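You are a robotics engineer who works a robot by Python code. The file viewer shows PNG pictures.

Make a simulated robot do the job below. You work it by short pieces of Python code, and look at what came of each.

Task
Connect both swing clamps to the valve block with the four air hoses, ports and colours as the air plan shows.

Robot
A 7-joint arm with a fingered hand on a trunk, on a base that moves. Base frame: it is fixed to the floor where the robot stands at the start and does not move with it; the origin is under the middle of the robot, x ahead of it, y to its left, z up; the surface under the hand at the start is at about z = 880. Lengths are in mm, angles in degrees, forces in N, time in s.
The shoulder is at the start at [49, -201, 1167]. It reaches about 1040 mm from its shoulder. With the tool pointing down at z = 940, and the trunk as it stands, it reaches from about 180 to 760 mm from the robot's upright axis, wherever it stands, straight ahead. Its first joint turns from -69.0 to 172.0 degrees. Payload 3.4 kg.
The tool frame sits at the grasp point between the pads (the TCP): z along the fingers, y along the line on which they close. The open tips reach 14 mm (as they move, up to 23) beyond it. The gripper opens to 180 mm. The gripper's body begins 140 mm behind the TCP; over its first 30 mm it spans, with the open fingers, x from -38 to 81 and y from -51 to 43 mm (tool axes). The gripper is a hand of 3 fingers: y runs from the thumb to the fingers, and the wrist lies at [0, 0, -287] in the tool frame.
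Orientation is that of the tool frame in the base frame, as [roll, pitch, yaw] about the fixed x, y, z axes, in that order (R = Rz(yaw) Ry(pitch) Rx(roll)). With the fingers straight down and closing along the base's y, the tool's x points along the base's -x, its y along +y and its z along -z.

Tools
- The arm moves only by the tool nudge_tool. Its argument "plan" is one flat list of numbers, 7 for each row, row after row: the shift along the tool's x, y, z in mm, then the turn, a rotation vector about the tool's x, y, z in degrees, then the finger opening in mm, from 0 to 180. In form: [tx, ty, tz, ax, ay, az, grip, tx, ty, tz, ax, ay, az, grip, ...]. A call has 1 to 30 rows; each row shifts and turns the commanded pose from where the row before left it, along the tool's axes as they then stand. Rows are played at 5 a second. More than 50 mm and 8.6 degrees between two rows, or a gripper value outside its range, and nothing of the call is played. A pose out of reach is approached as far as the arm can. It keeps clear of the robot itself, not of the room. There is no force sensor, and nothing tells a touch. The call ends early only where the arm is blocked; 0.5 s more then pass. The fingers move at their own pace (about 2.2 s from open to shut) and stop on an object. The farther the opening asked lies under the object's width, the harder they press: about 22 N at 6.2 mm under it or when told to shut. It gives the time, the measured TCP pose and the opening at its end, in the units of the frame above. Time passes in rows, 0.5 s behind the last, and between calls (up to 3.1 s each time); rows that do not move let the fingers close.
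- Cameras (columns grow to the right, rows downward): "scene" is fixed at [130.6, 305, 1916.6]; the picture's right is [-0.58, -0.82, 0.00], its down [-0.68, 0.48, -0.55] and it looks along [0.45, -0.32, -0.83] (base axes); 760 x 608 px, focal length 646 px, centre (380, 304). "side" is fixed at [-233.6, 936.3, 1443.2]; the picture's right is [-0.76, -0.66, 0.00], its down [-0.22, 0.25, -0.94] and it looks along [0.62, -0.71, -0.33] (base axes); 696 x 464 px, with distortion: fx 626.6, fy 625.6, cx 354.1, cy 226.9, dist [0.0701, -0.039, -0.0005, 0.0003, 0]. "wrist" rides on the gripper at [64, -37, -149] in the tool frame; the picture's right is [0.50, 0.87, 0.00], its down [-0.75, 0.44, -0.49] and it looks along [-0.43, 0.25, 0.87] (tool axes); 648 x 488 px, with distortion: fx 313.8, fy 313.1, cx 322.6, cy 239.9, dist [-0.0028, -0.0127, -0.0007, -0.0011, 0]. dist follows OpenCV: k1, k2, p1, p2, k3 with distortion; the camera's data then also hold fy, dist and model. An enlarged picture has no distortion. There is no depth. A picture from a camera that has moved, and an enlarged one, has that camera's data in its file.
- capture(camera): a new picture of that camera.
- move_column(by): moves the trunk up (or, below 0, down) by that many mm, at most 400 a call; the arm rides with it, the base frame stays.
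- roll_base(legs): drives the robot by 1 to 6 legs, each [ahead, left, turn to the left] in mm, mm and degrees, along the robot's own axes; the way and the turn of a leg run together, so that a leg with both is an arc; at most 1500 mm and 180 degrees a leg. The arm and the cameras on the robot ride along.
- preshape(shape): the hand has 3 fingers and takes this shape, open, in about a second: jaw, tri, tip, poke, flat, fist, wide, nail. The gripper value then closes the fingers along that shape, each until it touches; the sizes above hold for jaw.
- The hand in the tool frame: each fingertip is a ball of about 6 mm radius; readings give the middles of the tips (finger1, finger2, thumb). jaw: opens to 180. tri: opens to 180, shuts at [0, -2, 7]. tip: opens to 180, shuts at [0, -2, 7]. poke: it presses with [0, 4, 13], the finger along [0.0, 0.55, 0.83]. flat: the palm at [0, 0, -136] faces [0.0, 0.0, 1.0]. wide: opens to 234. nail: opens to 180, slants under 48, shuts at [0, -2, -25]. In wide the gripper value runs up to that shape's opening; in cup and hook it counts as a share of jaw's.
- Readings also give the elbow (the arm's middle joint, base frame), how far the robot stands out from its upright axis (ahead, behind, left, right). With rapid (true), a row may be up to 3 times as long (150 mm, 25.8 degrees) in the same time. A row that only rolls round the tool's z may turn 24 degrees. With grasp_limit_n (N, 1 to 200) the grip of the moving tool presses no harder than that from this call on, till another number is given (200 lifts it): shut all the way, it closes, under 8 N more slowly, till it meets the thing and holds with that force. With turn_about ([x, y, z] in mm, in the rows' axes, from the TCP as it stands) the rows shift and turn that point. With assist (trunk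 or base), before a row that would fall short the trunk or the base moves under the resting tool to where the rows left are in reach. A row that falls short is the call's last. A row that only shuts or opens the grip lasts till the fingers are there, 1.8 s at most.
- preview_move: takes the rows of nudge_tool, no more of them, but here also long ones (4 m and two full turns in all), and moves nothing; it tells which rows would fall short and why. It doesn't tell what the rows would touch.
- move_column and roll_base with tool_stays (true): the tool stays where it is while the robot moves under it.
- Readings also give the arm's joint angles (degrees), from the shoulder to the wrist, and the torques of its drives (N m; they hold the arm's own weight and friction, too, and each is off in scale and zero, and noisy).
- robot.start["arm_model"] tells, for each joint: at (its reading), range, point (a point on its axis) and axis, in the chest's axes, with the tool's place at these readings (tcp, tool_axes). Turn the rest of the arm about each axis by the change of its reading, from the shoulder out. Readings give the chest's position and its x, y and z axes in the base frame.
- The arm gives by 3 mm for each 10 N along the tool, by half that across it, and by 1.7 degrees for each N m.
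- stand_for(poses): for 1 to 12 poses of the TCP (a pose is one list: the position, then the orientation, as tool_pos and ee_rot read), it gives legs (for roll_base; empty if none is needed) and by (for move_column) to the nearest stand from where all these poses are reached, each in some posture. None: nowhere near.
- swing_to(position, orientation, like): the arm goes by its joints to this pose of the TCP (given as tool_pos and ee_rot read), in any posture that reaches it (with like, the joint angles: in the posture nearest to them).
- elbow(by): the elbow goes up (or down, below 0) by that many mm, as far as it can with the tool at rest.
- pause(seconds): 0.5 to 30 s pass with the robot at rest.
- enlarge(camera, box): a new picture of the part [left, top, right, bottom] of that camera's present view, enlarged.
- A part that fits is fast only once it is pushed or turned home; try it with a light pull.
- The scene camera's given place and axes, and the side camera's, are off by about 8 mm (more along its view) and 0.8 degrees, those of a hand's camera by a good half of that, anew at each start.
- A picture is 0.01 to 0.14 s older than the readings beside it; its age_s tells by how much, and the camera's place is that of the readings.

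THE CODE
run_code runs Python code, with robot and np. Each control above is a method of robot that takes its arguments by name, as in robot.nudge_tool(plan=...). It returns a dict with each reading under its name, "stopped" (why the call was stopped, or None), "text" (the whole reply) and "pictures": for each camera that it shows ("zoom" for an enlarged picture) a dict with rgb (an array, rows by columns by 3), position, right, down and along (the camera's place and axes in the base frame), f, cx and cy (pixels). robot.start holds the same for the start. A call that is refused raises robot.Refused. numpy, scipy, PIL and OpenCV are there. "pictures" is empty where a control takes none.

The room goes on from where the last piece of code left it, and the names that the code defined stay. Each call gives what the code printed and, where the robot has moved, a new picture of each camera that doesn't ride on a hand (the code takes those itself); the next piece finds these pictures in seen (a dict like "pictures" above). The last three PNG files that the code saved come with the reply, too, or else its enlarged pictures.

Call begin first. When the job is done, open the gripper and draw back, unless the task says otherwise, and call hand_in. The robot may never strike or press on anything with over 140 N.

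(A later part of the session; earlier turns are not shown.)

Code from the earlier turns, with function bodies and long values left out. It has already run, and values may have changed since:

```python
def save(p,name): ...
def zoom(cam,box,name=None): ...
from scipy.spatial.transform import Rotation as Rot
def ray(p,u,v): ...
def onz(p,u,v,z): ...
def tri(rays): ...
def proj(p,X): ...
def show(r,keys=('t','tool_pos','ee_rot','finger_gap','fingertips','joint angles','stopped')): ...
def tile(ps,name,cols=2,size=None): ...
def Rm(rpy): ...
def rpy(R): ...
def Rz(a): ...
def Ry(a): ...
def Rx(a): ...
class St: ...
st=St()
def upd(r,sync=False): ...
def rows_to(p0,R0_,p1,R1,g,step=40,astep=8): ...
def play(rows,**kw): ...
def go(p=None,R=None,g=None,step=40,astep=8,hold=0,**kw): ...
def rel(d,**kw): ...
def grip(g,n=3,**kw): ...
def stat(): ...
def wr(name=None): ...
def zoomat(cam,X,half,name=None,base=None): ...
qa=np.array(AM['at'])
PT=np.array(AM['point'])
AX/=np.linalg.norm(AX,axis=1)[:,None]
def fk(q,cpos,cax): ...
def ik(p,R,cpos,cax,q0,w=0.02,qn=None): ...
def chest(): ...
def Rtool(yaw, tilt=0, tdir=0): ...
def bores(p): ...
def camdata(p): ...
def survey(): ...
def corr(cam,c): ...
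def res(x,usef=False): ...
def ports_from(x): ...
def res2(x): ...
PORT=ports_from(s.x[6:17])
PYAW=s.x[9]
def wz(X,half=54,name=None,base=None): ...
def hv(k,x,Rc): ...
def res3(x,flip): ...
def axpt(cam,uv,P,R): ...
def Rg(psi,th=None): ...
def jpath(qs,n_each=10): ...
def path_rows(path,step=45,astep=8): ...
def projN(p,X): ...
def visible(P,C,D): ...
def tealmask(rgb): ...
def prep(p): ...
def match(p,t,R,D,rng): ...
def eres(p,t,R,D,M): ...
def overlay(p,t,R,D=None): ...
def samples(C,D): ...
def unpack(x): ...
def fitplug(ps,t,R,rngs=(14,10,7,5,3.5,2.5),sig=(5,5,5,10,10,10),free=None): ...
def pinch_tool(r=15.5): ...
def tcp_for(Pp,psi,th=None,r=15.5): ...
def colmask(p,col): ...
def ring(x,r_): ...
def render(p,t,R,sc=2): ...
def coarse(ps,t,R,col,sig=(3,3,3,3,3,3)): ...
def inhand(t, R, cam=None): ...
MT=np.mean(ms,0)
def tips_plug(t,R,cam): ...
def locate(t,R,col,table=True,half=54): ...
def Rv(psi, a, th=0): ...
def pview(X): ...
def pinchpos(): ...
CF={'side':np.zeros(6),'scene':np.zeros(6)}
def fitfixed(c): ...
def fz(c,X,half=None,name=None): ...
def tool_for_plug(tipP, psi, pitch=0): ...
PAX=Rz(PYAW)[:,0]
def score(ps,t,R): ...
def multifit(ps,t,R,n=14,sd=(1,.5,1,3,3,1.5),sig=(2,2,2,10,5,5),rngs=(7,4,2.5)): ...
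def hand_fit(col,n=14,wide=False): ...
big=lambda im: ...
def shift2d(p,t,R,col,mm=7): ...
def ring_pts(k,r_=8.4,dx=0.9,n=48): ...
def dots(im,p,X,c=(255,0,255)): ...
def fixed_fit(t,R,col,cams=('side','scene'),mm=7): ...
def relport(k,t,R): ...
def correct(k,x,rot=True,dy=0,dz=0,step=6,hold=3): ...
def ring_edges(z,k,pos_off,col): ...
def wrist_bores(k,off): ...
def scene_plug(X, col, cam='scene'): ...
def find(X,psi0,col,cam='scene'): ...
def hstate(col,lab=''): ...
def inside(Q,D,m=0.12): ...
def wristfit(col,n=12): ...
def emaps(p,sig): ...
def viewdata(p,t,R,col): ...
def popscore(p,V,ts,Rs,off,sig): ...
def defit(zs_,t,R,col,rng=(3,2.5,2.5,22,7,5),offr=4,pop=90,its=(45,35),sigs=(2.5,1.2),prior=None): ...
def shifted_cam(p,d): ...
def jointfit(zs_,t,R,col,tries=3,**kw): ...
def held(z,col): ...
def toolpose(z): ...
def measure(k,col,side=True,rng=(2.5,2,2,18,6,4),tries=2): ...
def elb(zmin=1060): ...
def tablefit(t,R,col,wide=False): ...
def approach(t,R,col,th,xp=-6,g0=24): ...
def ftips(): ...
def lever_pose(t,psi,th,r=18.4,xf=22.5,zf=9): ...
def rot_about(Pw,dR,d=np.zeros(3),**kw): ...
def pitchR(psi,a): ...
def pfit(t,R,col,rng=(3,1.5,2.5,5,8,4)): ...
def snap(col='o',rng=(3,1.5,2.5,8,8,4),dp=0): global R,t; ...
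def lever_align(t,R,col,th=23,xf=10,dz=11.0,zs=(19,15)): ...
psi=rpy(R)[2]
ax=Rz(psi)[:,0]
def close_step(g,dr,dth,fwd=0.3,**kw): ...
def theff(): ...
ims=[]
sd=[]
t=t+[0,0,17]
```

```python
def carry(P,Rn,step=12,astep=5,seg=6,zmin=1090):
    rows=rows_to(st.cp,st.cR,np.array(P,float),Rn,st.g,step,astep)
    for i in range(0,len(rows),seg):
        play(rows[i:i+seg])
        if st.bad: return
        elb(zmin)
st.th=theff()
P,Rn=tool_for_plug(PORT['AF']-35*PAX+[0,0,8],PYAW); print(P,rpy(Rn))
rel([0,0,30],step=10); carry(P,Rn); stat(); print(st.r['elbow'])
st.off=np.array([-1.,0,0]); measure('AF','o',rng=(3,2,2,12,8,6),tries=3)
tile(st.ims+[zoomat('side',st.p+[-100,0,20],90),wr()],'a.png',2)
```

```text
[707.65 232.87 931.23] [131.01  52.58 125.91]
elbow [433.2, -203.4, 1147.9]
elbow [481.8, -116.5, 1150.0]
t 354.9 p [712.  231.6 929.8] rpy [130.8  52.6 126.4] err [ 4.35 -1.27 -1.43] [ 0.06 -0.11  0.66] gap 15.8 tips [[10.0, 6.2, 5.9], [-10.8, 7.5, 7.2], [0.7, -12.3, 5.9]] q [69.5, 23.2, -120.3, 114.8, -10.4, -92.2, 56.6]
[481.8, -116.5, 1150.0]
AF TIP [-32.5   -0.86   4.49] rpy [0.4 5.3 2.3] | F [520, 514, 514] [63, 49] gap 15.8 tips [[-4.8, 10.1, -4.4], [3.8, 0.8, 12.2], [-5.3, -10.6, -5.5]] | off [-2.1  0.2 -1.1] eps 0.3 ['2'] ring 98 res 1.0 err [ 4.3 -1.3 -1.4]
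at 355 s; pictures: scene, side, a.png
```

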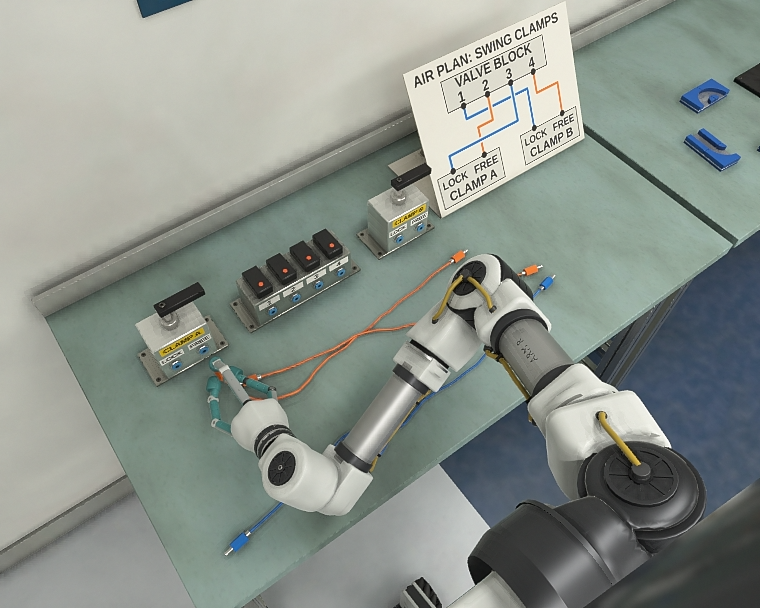

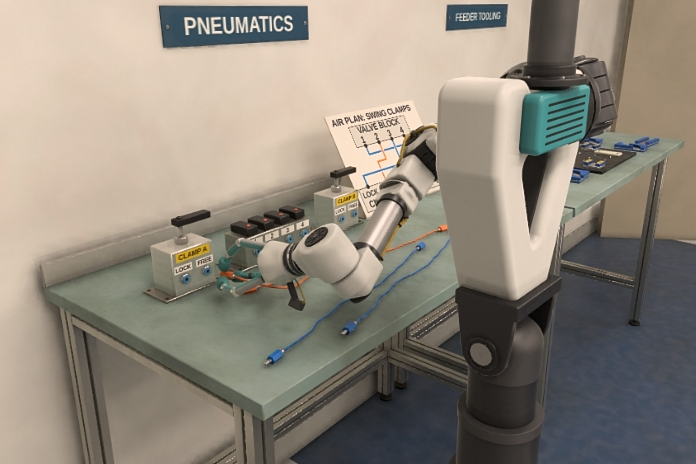

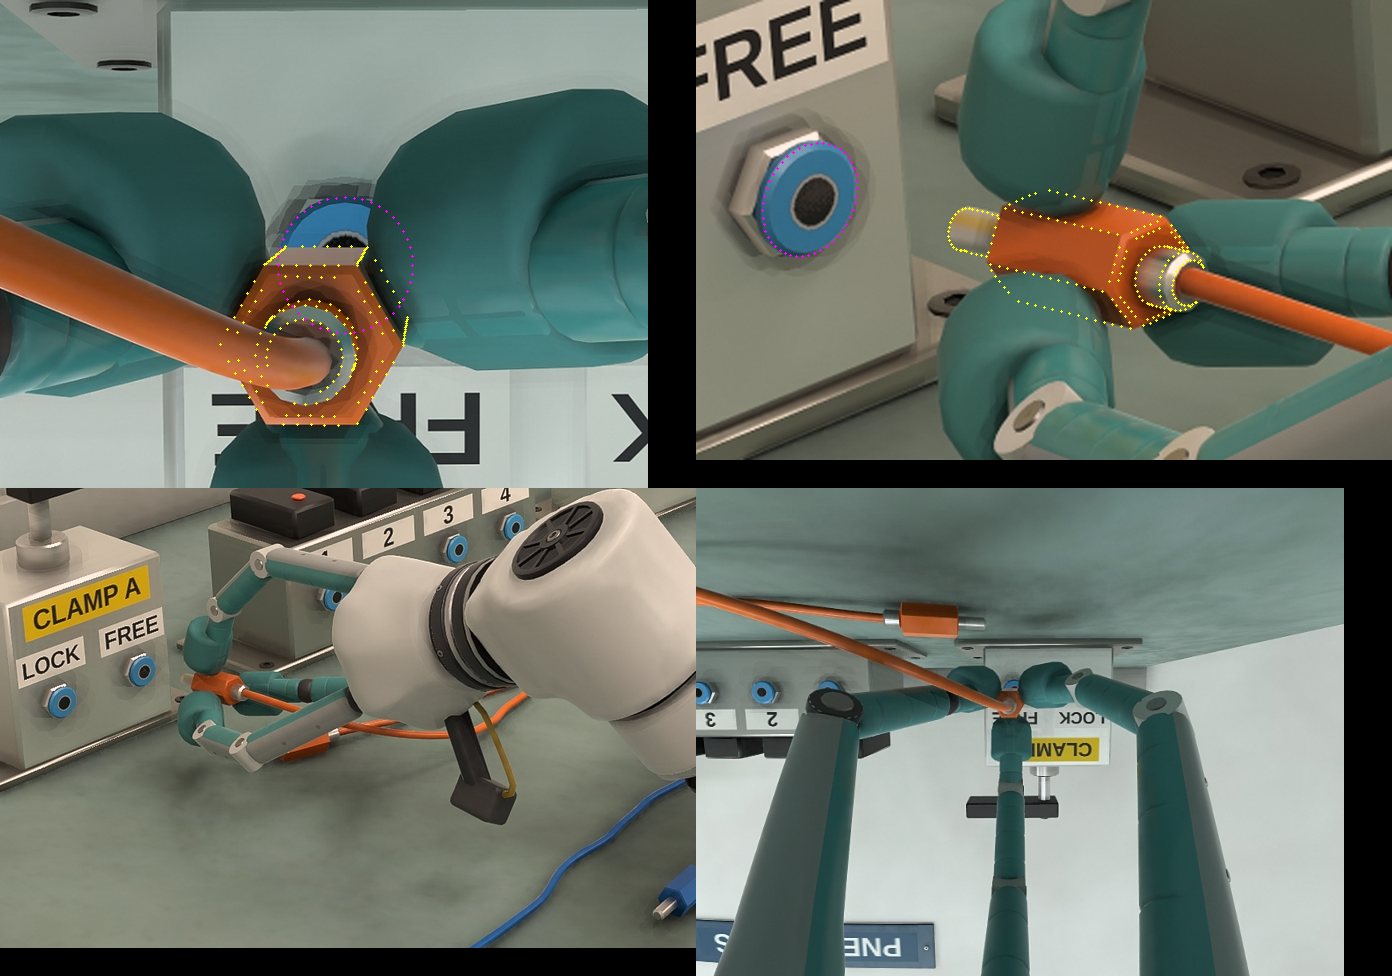

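```python
def wrist_geo(q=None):
    q=np.array(st.r['joint angles']) if q is None else q; C=chest(); Rr=np.eye(3);t_=np.zeros(3);ax_=[];pt=[]
    for i in range(7):
        pt.append(Rr@PT[i]+t_);ax_.append(Rr@AX[i]);Ri=Rot.from_rotvec(AX[i]*np.radians(q[i]-qa[i])).as_matrix();t_=t_+Rr@(PT[i]-Ri@PT[i]);Rr=Rr@Ri
    Cm=np.array(C[1]).T;pt=[Cm@p+C[0] for p in pt];ax_=[Cm@a for a in ax_]
    E,_=tri([(pt[4],ax_[4]),(pt[5],ax_[5])]);Wc,_=tri([(pt[6],ax_[6]),(pt[5],ax_[5])])
    return E,Wc,ax_[5],ax_[4]
E,Wc,a6,a5=wrist_geo(); print(E,Wc,a6,a5)
z=fz('side',E,70); im=z['rgb'].copy()
dots(im,z,np.array([E-[0,0,d] for d in range(0,int(E[2]-880)+1,10)])); dots(im,z,np.array([E+a6*d for d in range(-80,81,10)]),(255,255,0))
z2=fz('side',st.p+st.R@np.array([70,-40,-155]),40); im2=z2['rgb'].copy()
c=st.p+st.R@MT; dots(im2,z2,np.array([c-[0,0,d] for d in range(0,int(c[2]-880)+1,5)])); print(c)
dots(im2,z2,np.array([st.p+st.R@np.array([.866*r_,-.5*r_,zz_]) for r_ in (70,80,90,100) for zz_ in (-140,-150,-160,-170,-180)]),(255,255,0))
tile([im,im2],'a.png',2)
```

```text
[424.22 196.14 989.23] [ 446.82  226.8  1043.59] [0.34 0.46 0.82] [-0.24  0.88 -0.4 ]
[543.91 230.62 922.85]
at 355 s; pictures: a.png
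```

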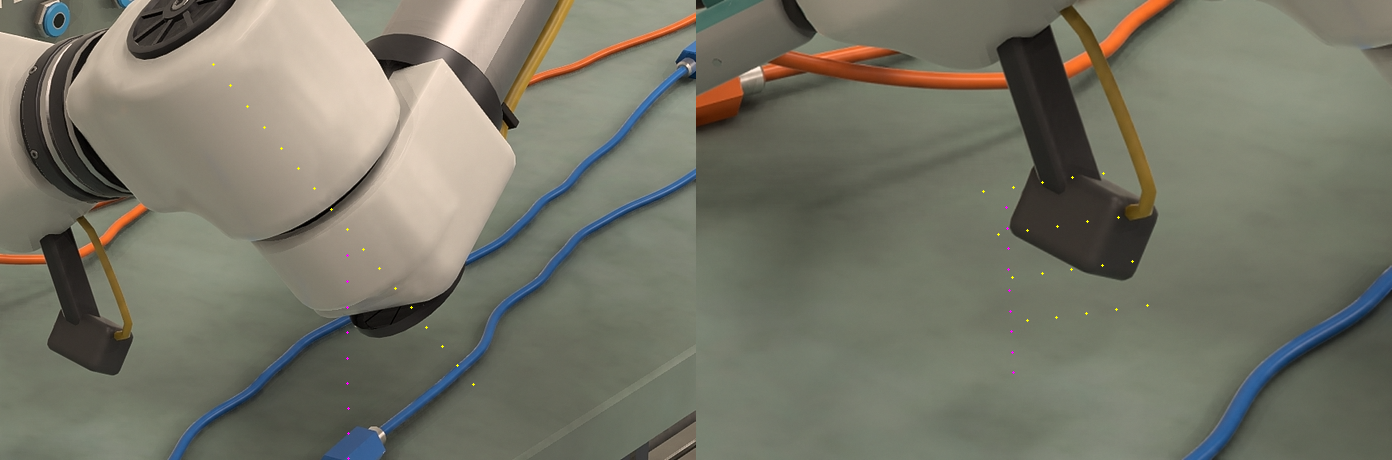

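```python
def thw(R=None): return np.degrees(np.arccos(-(st.cR if R is None else R)[2,2]))
def correct(k,x,rot=True,dy=0,dz=0,step=6,hold=2,thmax=70):
    t,R=st.m; tip=t+R[:,0]*26.7; want=PORT[k]+Rz(PYAW)@np.array([x,dy,dz]); dR=np.eye(3)
    if rot:
        dR=Rot.from_rotvec(np.cross(R[:,0],PAX)).as_matrix(); ex=thw(dR@st.cR)-thmax
        if ex>0: dR=pitchR(PYAW,ex)@dR
    lever=st.R@(st.ti+st.Ri@np.array([26.7,0,0]))
    go(st.cp+(want-tip)-(dR@lever-lever),dR@st.cR,step=step,astep=2,hold=hold)
correct('AF',-12); e,a=measure('AF','o',rng=(2,1.5,1.5,8,5,4))
if e is not None and min(jointfit.sc)>25:
    correct('AF',-4.5); e,a=measure('AF','o',rng=(2,1.5,1.5,8,5,4))
print(thw(),wrist_geo()[0],st.r['elbow']); tile(st.ims,'a.png',2)
```

```text
AF TIP [-12.3   -0.25  -2.37] rpy [-1.1  3.6 -1.2] | F [522, 518] [54, 64] gap 16.3 tips [[-4.3, 10.2, -4.0], [4.0, 0.6, 11.3], [-4.8, -10.5, -5.1]] | off [-1.4 -0.1 -2.6] eps 0.1 ['2'] ring 28 res 0.8 err [ 4.  -1.2 -2.4]
AF TIP [-4.06  1.08  0.91] rpy [1.5 2.7 2.6] | F [524, 519] [52, 59] gap 14.9 tips [[-4.5, 10.3, -4.0], [3.9, -0.2, 12.5], [-4.1, -11.5, -5.6]] | off [-1.6 -0.3 -2. ] eps 0.7 ['2'] ring 105 res 0.9 err [ 4.1 -2.5 -2. ]
70.0013145684165 [447.36 202.9  969.9 ] [480.7, -108.3, 1149.9]
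at 357 s; pictures: scene, side, a.png
```

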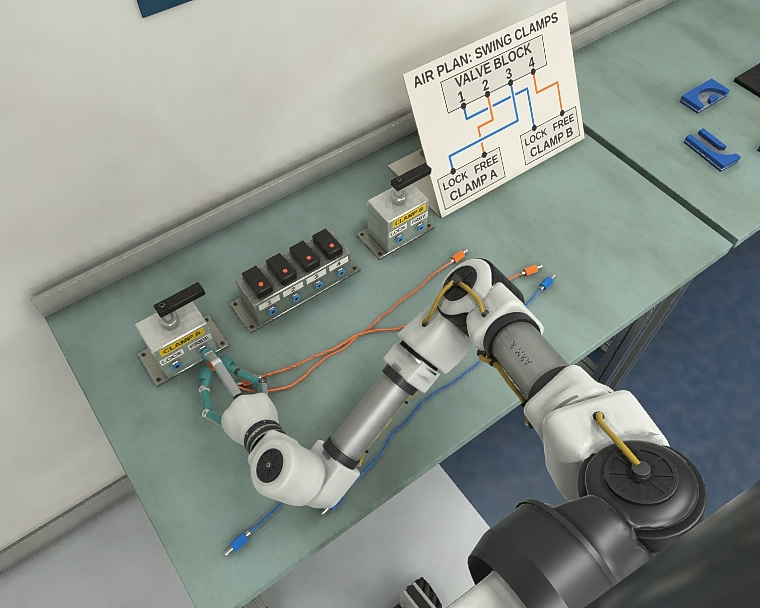

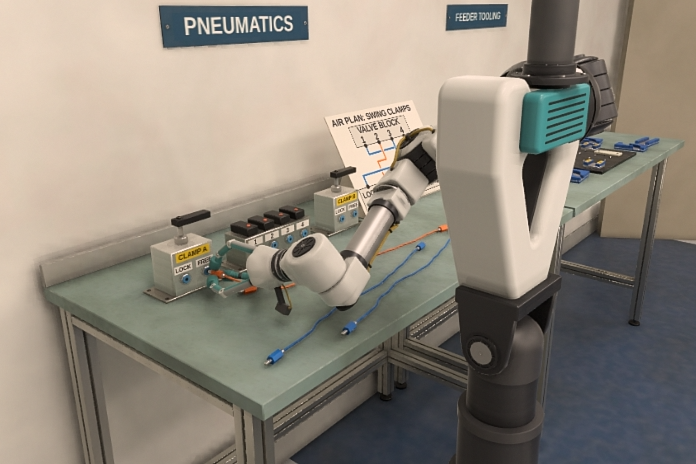

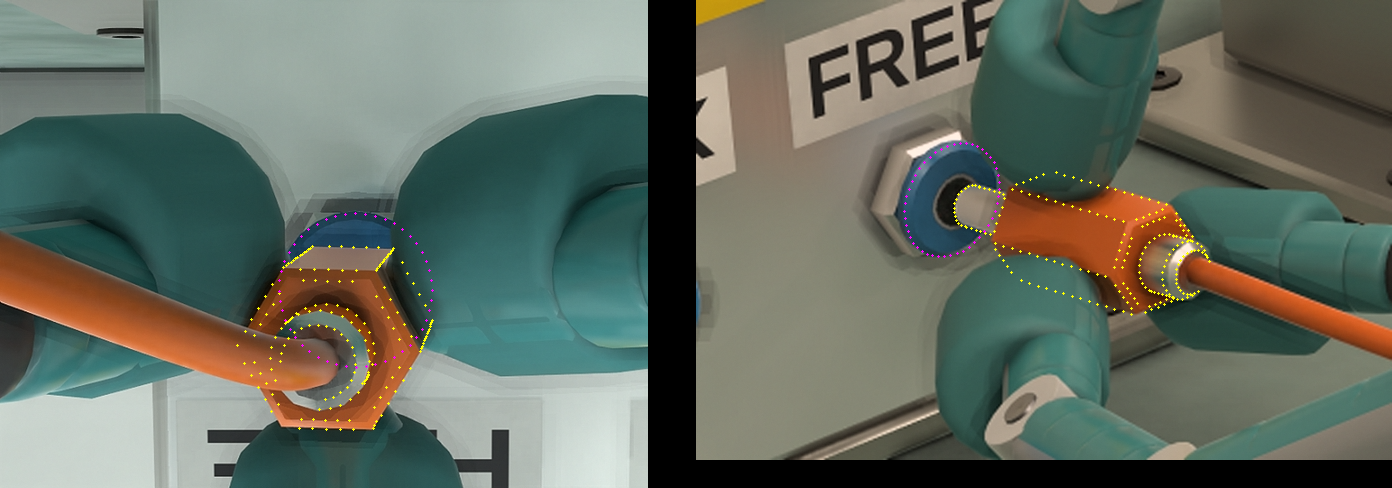

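```python
grip(4,3,grasp_limit_n=12); e,a=measure('AF','o',rng=(2,1.5,1.5,8,5,4))
for it in range(3):
    if e is None or np.hypot(e[1],e[2])<.55: break
    correct('AF',-3,rot=False); e,a=measure('AF','o',rng=(2,1.5,1.5,8,5,4))
ims=list(st.ims)
if e is not None and np.hypot(e[1],e[2])<.8:
    correct('AF',4,rot=False,step=2,hold=1); e,a=measure('AF','o',rng=(4,1.5,1.5,8,5,4)); ims+=st.ims
tile(ims,'a.png',2)
```

```text
AF TIP [-4.78  0.2  -0.3 ] rpy [-0.6  5.8  0.4] | F [501, 500] [67, 47] gap 15.0 tips [[-4.1, 9.9, -4.1], [3.6, -0.1, 10.6], [-3.8, -10.5, -4.5]] | off [-1.7 -0.7 -1.9] eps 0.6 ['2'] ring 84 res 1.2 err [ 4.1 -2.4 -1.9]
AF TIP [ 2.52  0.25 -0.32] rpy [ 0.2  7.3 -0.7] | F [486, 485] [40, 41] gap 15.0 tips [[-4.5, 9.2, -3.7], [2.1, -0.5, 9.5], [-5.0, -10.3, -4.6]] | off [-3.1  0.9 -1. ] eps -0.3 ['1', '2'] ring 82 res 1.4 err [ 1.9 -1.1 -1. ]
at 359 s; pictures: scene, side, a.png
```

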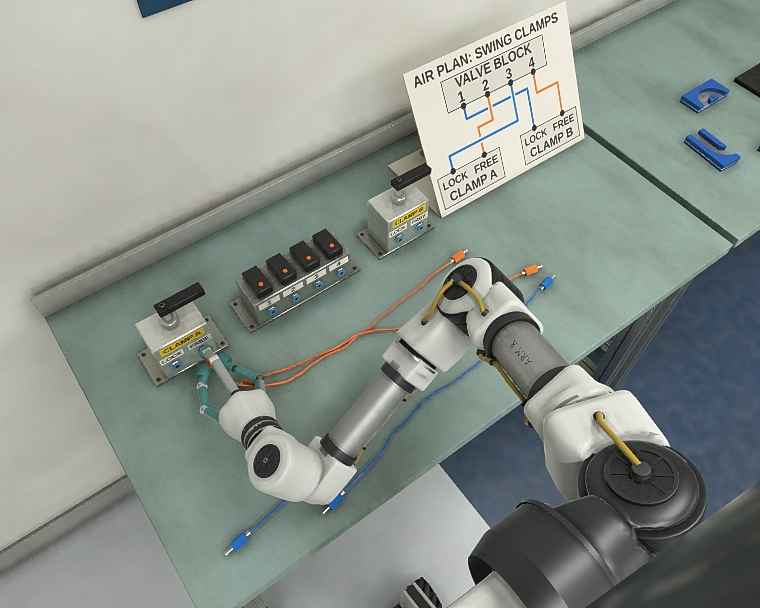

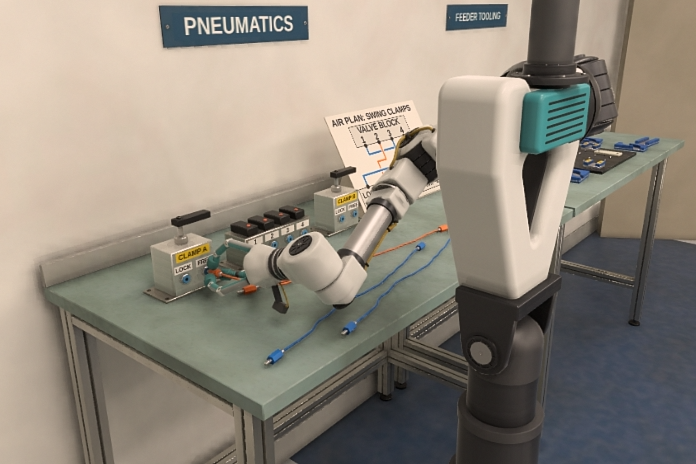

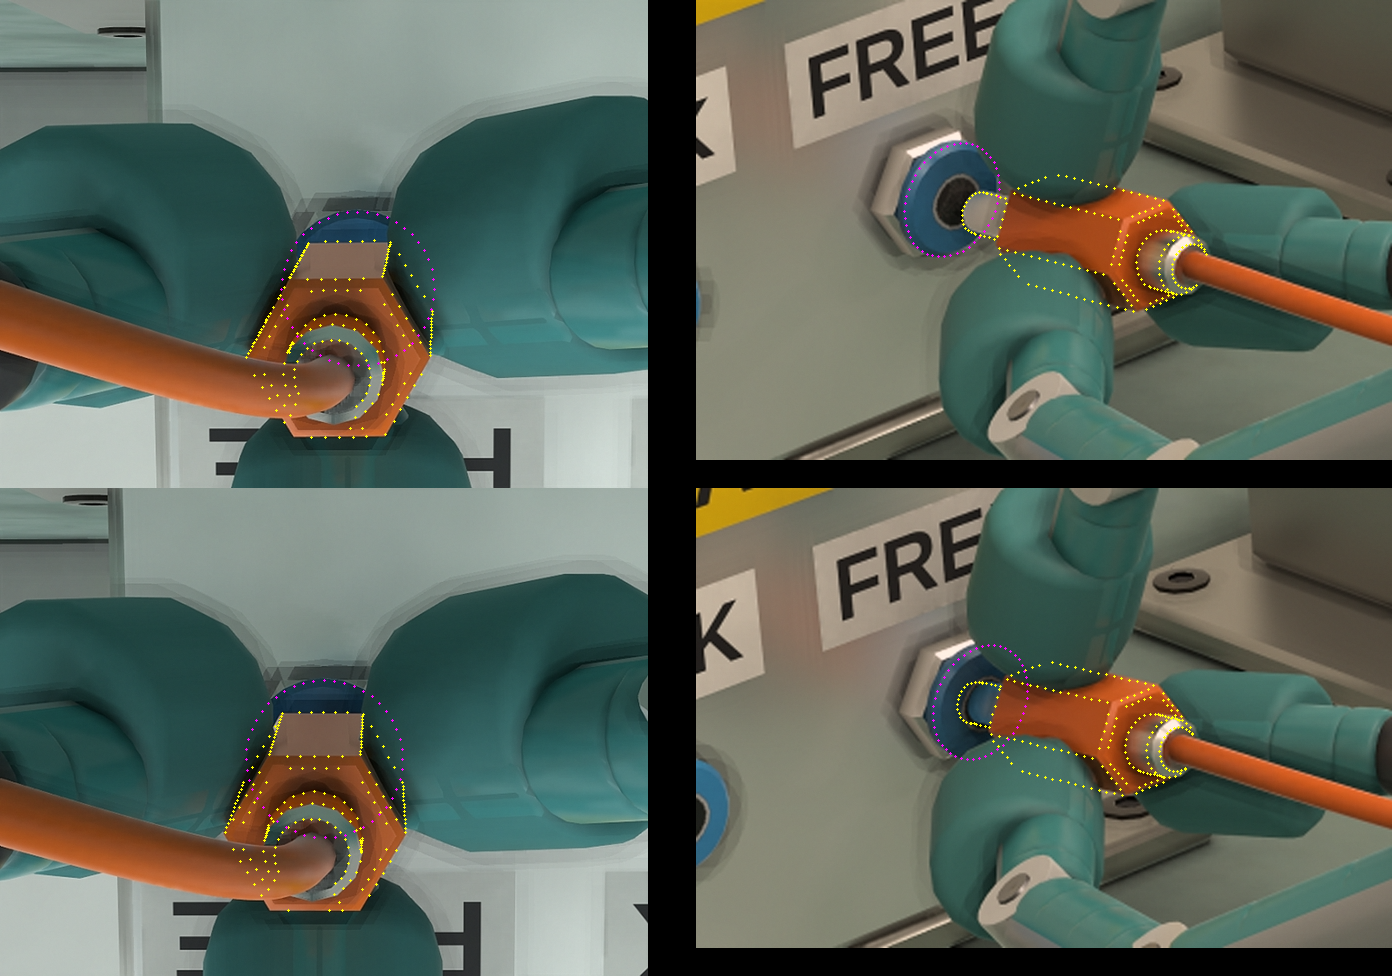

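```python
ims=[]
for i in range(2):
    dz=-np.clip(np.radians(st.a[1])*26*.6,-1.5,2.0); dy=np.clip(np.radians(st.a[2])*26*.6,-1,1)
    rel(Rz(PYAW)@np.array([4,dy,dz]),step=2,hold=1); e,a=measure('AF','o',rng=(4,1.5,1.5,8,6,4)); ims+=st.ims; print(st.r['joint torques'])
    if e is None: break
tile(ims,'a.png',2)
```

```text
AF TIP [ 4.28  0.12 -0.47] rpy [-1.   5.8  0.3] | F [491, 478] [59, 43] gap 15.3 tips [[-3.1, 9.7, -4.6], [3.2, -0.3, 10.5], [-3.3, -10.2, -4.5]] | off [-2.   0.1 -1.4] eps 0.5 ['1', '2'] ring 71 res 1.4 err [ 0.6 -1.2 -0.8]
[16.5, 0.32, 10.38, 1.56, -1.04, -0.23, 0.06]
AF TIP [ 7.94 -0.01 -0.28] rpy [-1.   2.4 -1.7] | F [472, 466] [48, 43] gap 15.4 tips [[-2.7, 9.1, -4.2], [4.3, -0.1, 10.3], [-2.2, -9.9, -4.7]] | off [-2.5  0.1 -1.4] eps 1.1 ['1', '2'] ring 56 res 1.1 err [ 0.8  0.1 -1.1]
[16.61, -0.25, 10.2, 1.53, -0.87, -0.08, 0.04]
at 362 s; pictures: scene, side, a.png
```

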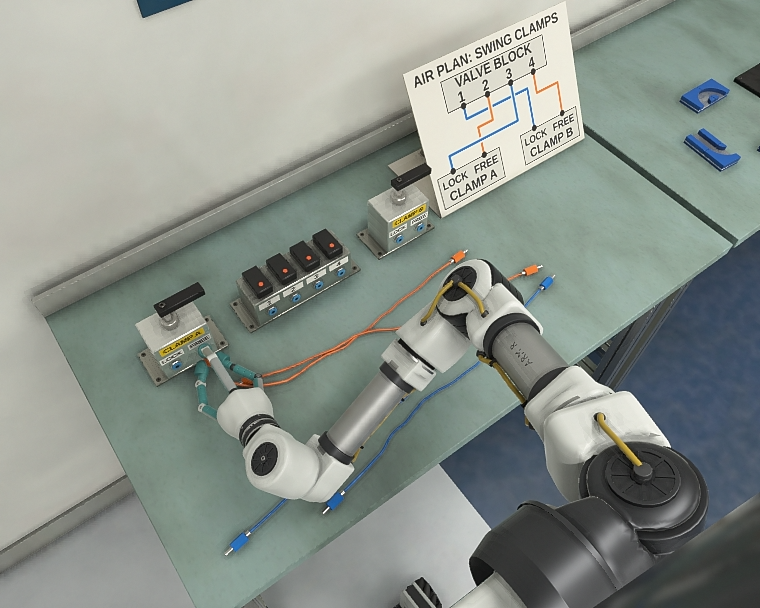

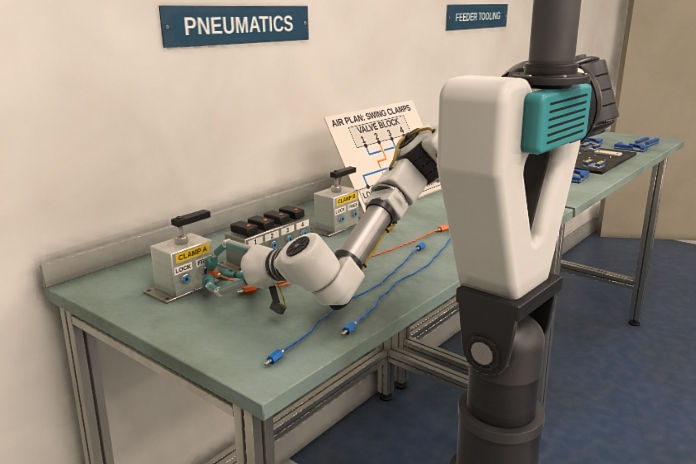

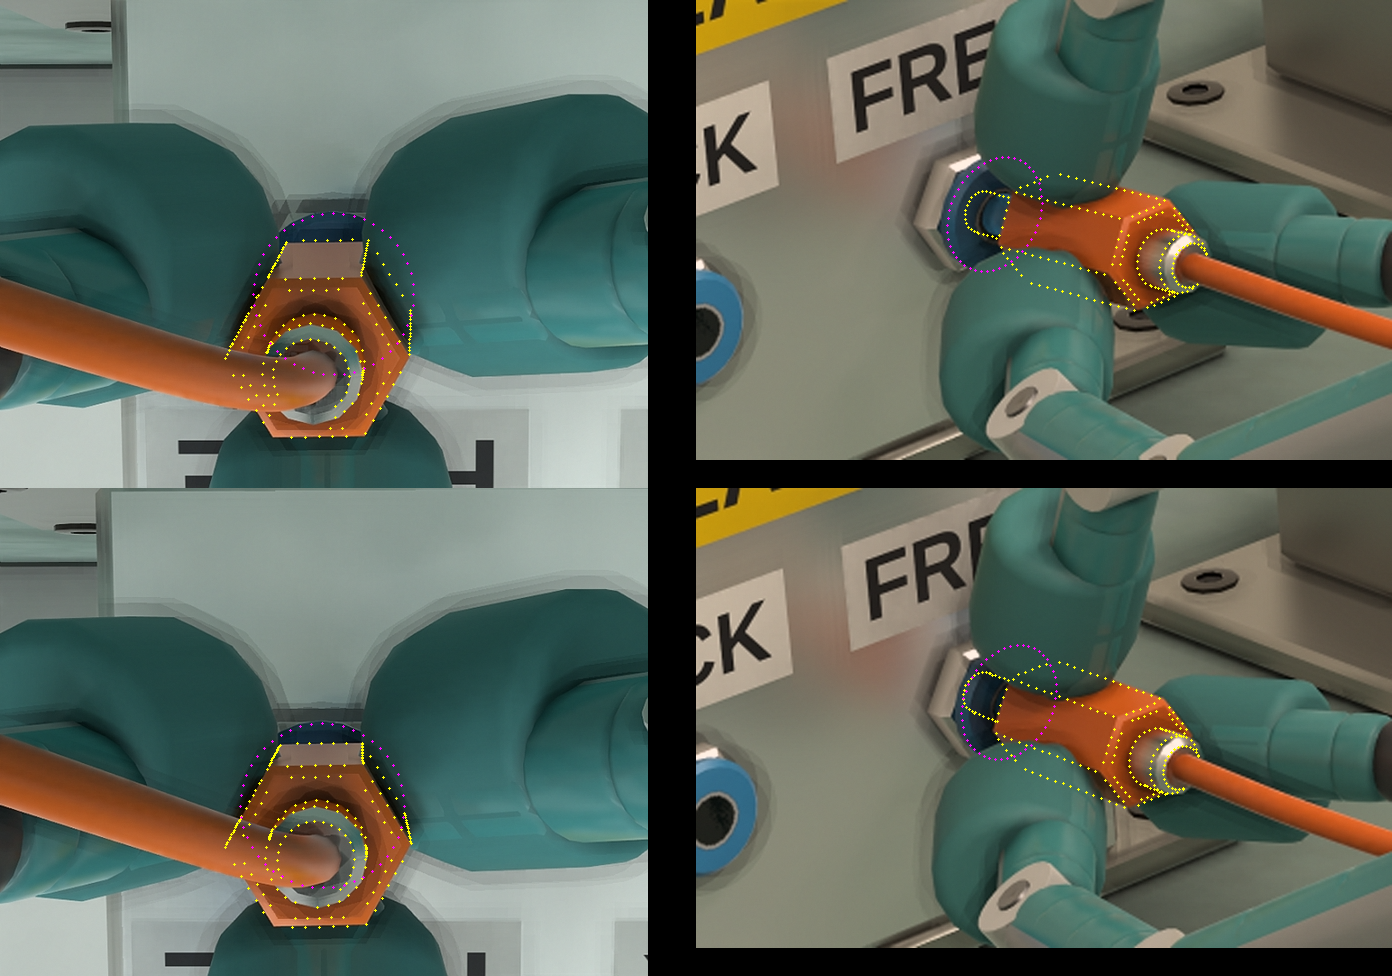

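```python
ims=[]; grip(4,1,grasp_limit_n=22)
for i in range(4):
    last=st.e[0]
    dz=-np.clip(np.radians(st.a[1])*26*.5,-1,1); dy=np.clip(np.radians(st.a[2])*26*.5,-1,1)
    rel(Rz(PYAW)@np.array([3,dy,dz]),step=1.5,hold=1); e,a=measure('AF','o',rng=(4,1.5,1.5,8,6,4)); ims+=st.ims; print(st.r['joint torques'])
    if e is None or e[0]-last<.7: break
tile(ims[-4:],'a.png',2)
```

```text
AF TIP [ 9.08  0.11 -0.32] rpy [-0.9  2.5 -1.4] | F [467, 463] [40, 39] gap 15.2 tips [[-2.8, 8.8, -4.6], [3.0, -0.5, 10.9], [-2.2, -10.2, -5.0]] | off [-1.7  0.  -2.7] eps 0.7 ['1', '2'] ring 47 res 1.0 err [ 0.1 -0.  -0.4]
[17.2, 1.18, 10.7, -0.65, -0.59, -0.01, 0.07]
AF TIP [10.02 -0.07 -0.3 ] rpy [-0.8  2.1 -1.4] | F [470, 464] [35, 43] gap 16.0 tips [[-2.2, 9.0, -4.6], [3.5, -0.4, 10.9], [-1.7, -10.1, -5.0]] | off [-2.2 -0.3 -2. ] eps 0.9 ['1'] ring 47 res 1.2 err [-2.8 -0.3  0.8]
[17.96, 2.33, 11.09, -2.1, -0.42, -0.13, 0.08]
AF TIP [14.08  0.08 -0.4 ] rpy [-0.5  1.6 -0.3] | F [465, 464] [40, 43] gap 15.9 tips [[-2.5, 8.9, -4.7], [3.3, -0.4, 10.8], [-1.9, -10.2, -5.1]] | off [-1.8  1.2 -1.6] eps 0.5 ['1'] ring 32 res 0.9 err [-1.4  0.3  1.2]
[17.76, 1.88, 10.94, -2.25, -0.38, -0.13, 0.06]
AF TIP [14.05  0.16 -0.43] rpy [ 0.2  1.2 -0.1] | F [466, 466] [42, 36] gap 16.0 tips [[-3.2, 9.7, -4.5], [3.1, -0.3, 10.6], [-2.1, -10.1, -5.3]] | off [-2.   1.3 -1.6] eps 0.0 ['1'] ring 32 res 0.8 err [-4.   0.2  1.2]
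[19.02, 2.71, 11.51, -3.97, -0.3, -0.16, 0.07]
at 368 s; pictures: scene, side, a.png
```

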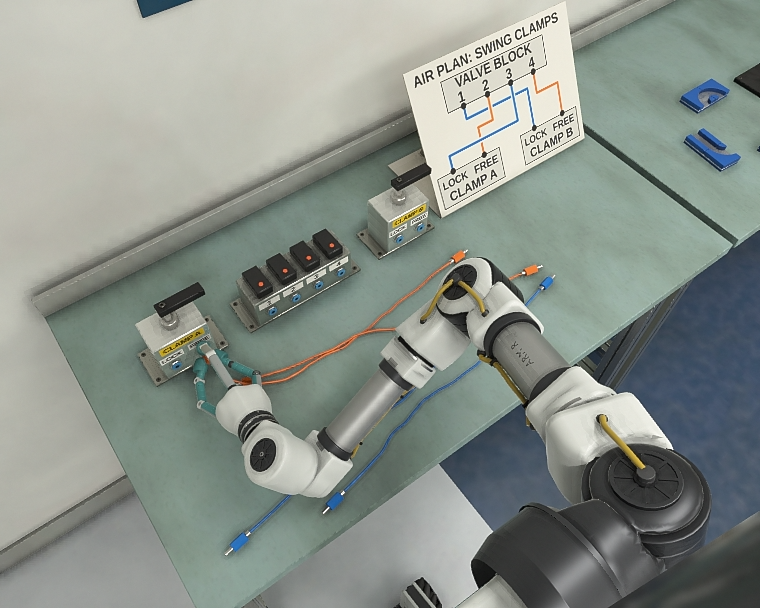

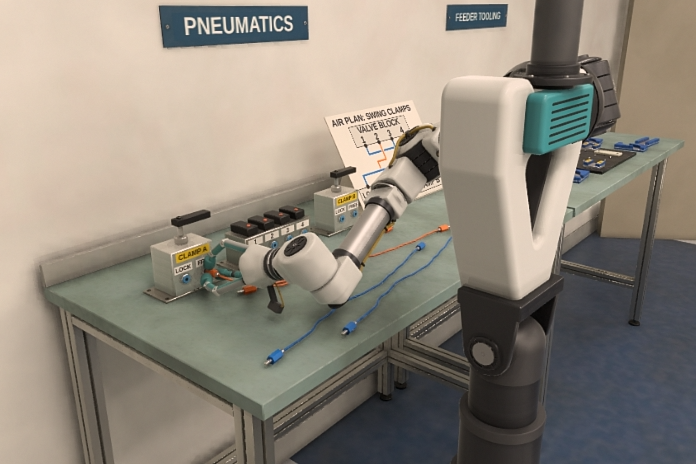

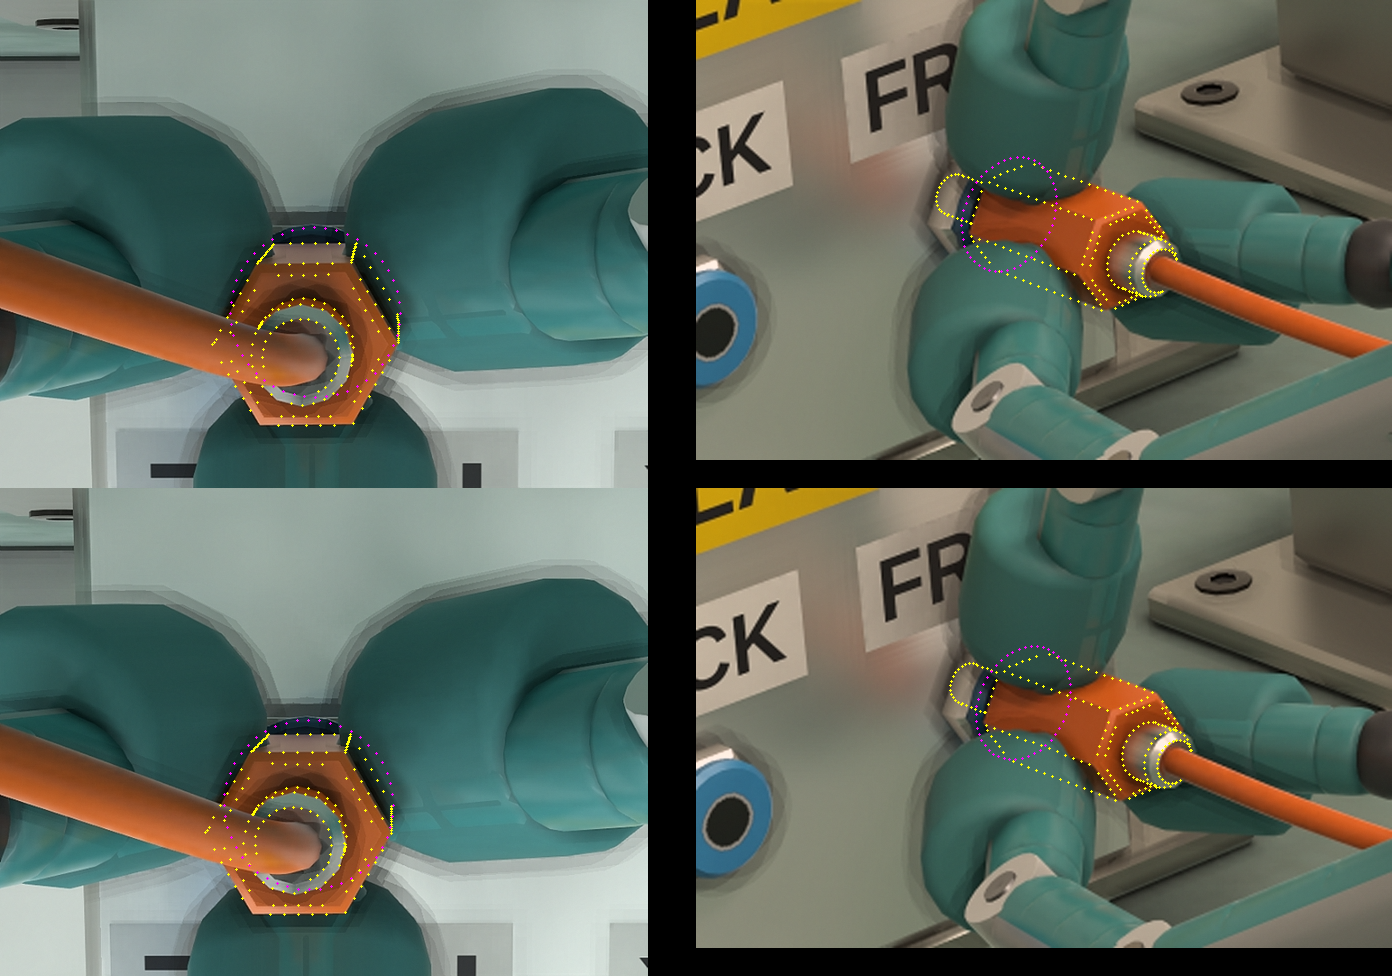

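```python
rel(-11*PAX,step=3,hold=2); e,a=measure('AF','o',rng=(3,1.5,1.5,8,4,4)); print(st.r['joint torques']); ims=list(st.ims)
rel(3*PAX,step=3); grip(34,3); rel(-25*PAX+[0,0,4],step=8); rel(-25*PAX+[0,0,60],step=15,hold=1); elb()
tile(ims+[fz('side',PORT['AF']-25*PAX,40),fz('scene',PORT['AF']-25*PAX,40)],'a.png',2)
```

```text
AF TIP [14.08  0.04 -0.38] rpy [ 0.1  1.1 -0. ] | F [461, 460] [45, 45] gap 15.2 tips [[-3.0, 8.6, -3.6], [2.1, 0.6, 10.1], [-3.3, -8.8, -5.5]] | off [-1.7  0.7 -1.7] eps 0.6 ['1'] ring 30 res 0.7 err [ 5.3 -0.2  1.6]
[13.7, 0.76, 7.37, 5.11, 0.17, -0.04, 0.13]
at 376 s; pictures: scene, side, a.png
```

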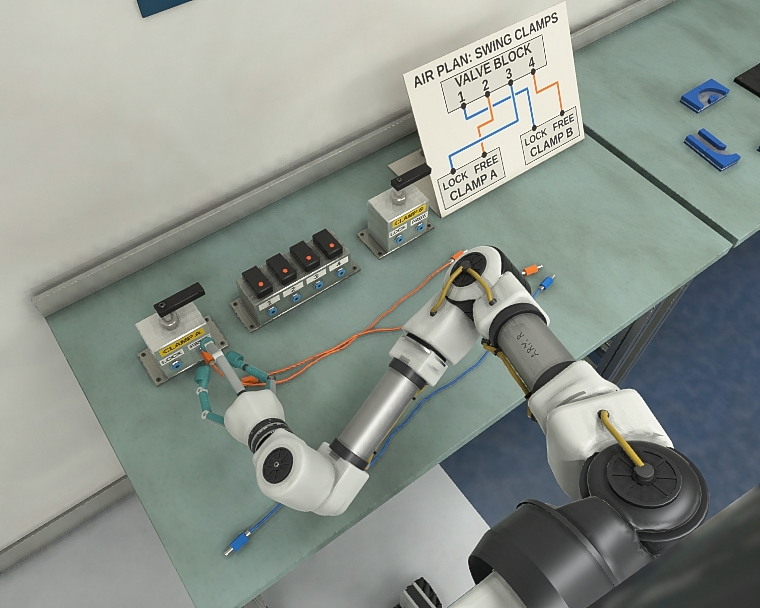

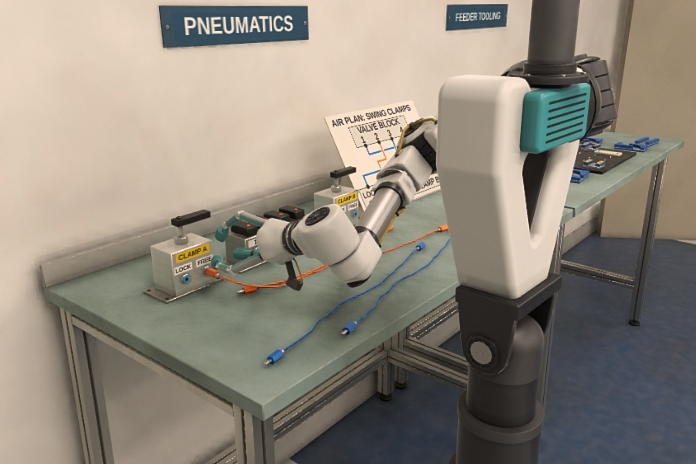

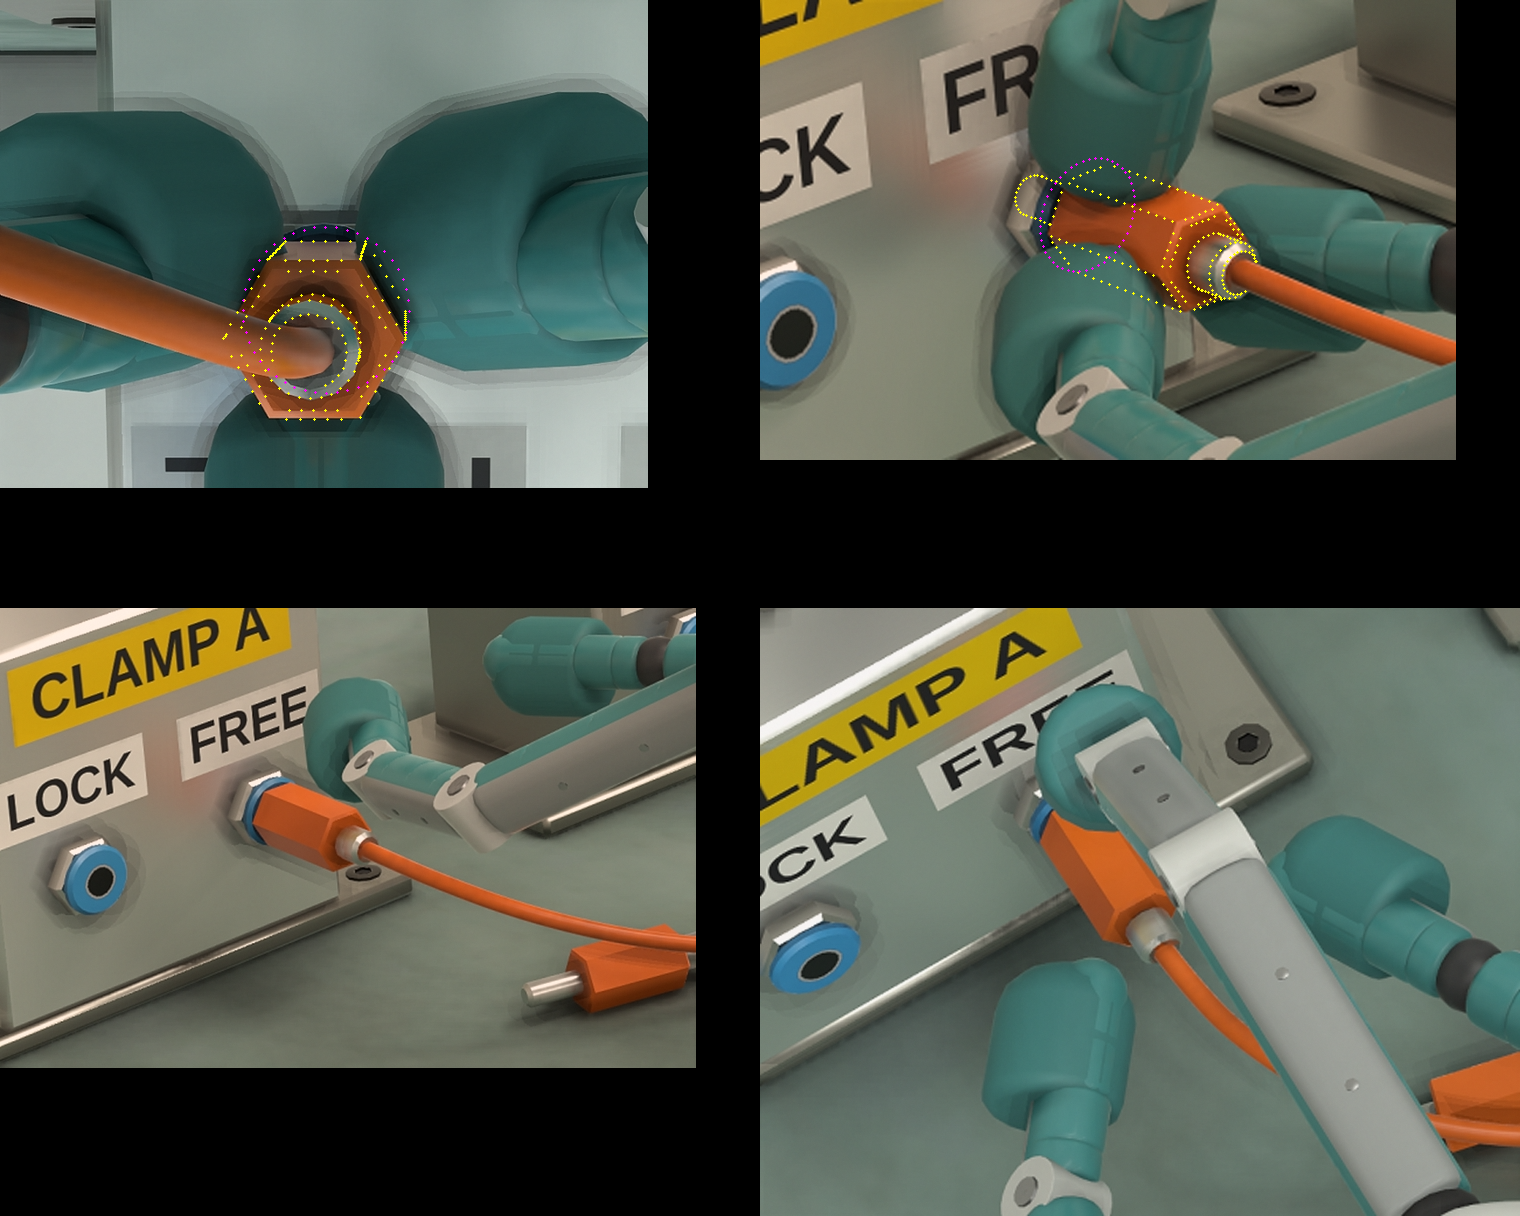

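```python
carry([660,150,1060],Rg(0,45),step=35,astep=8); carry([660,-120,1060],Rg(-30,25),step=40,astep=8); stat(); print(st.r['elbow'])
Sc=corr(robot.capture(camera='scene')['pictures']['scene'],CF['scene']); print(onz(Sc,459,257,887))
```

```text
t 380.2 p [ 663.4 -122.4 1057.2] rpy [166.8  21.4 117.8] err [ 3.4 -2.4 -2.8] [ 0.09 -0.03  0.33] gap 34.3 tips [[19.5, 11.9, 7.5], [-19.3, 11.4, 7.9], [-0.4, -21.9, 6.9]] q [86.5, 67.8, -87.5, 132.6, 62.9, -92.2, 34.0]
[321.1, -337.8, 1293.6]
[ 710.82 -280.53  887.  ]
at 380 s; pictures: scene, side
```

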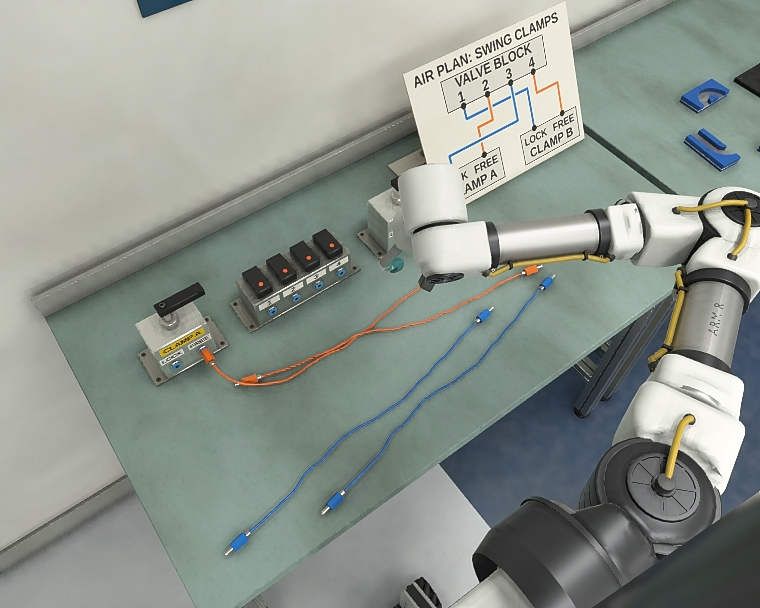

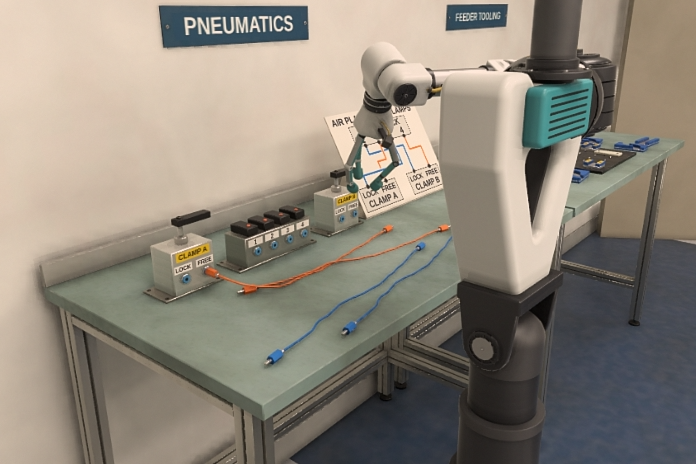

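```python
import inspect
stat()
```

```text
t 380.2 p [ 663.4 -122.4 1057.2] rpy [166.8  21.4 117.8] err [ 3.4 -2.4 -2.8] [ 0.09 -0.03  0.33] gap 34.3 tips [[19.5, 11.9, 7.5], [-19.3, 11.4, 7.9], [-0.4, -21.9, 6.9]] q [86.5, 67.8, -87.5, 132.6, 62.9, -92.2, 34.0]
at 380 s; pictures: none, as the robot has not moved
```

```python
from PIL import Image
a=robot.capture(camera='scene')['pictures']['scene']; b=robot.capture(camera='side')['pictures']['side']; c=robot.capture(camera='wrist')['pictures']['wrist']
Image.fromarray(a['rgb']).resize((1520,1216)).save('s1.png'); Image.fromarray(b['rgb']).resize((1392,928)).save('s2.png'); Image.fromarray(c['rgb']).save('s3.png')
```

```text
at 380 s; pictures: s1.png, s2.png, s3.png
```

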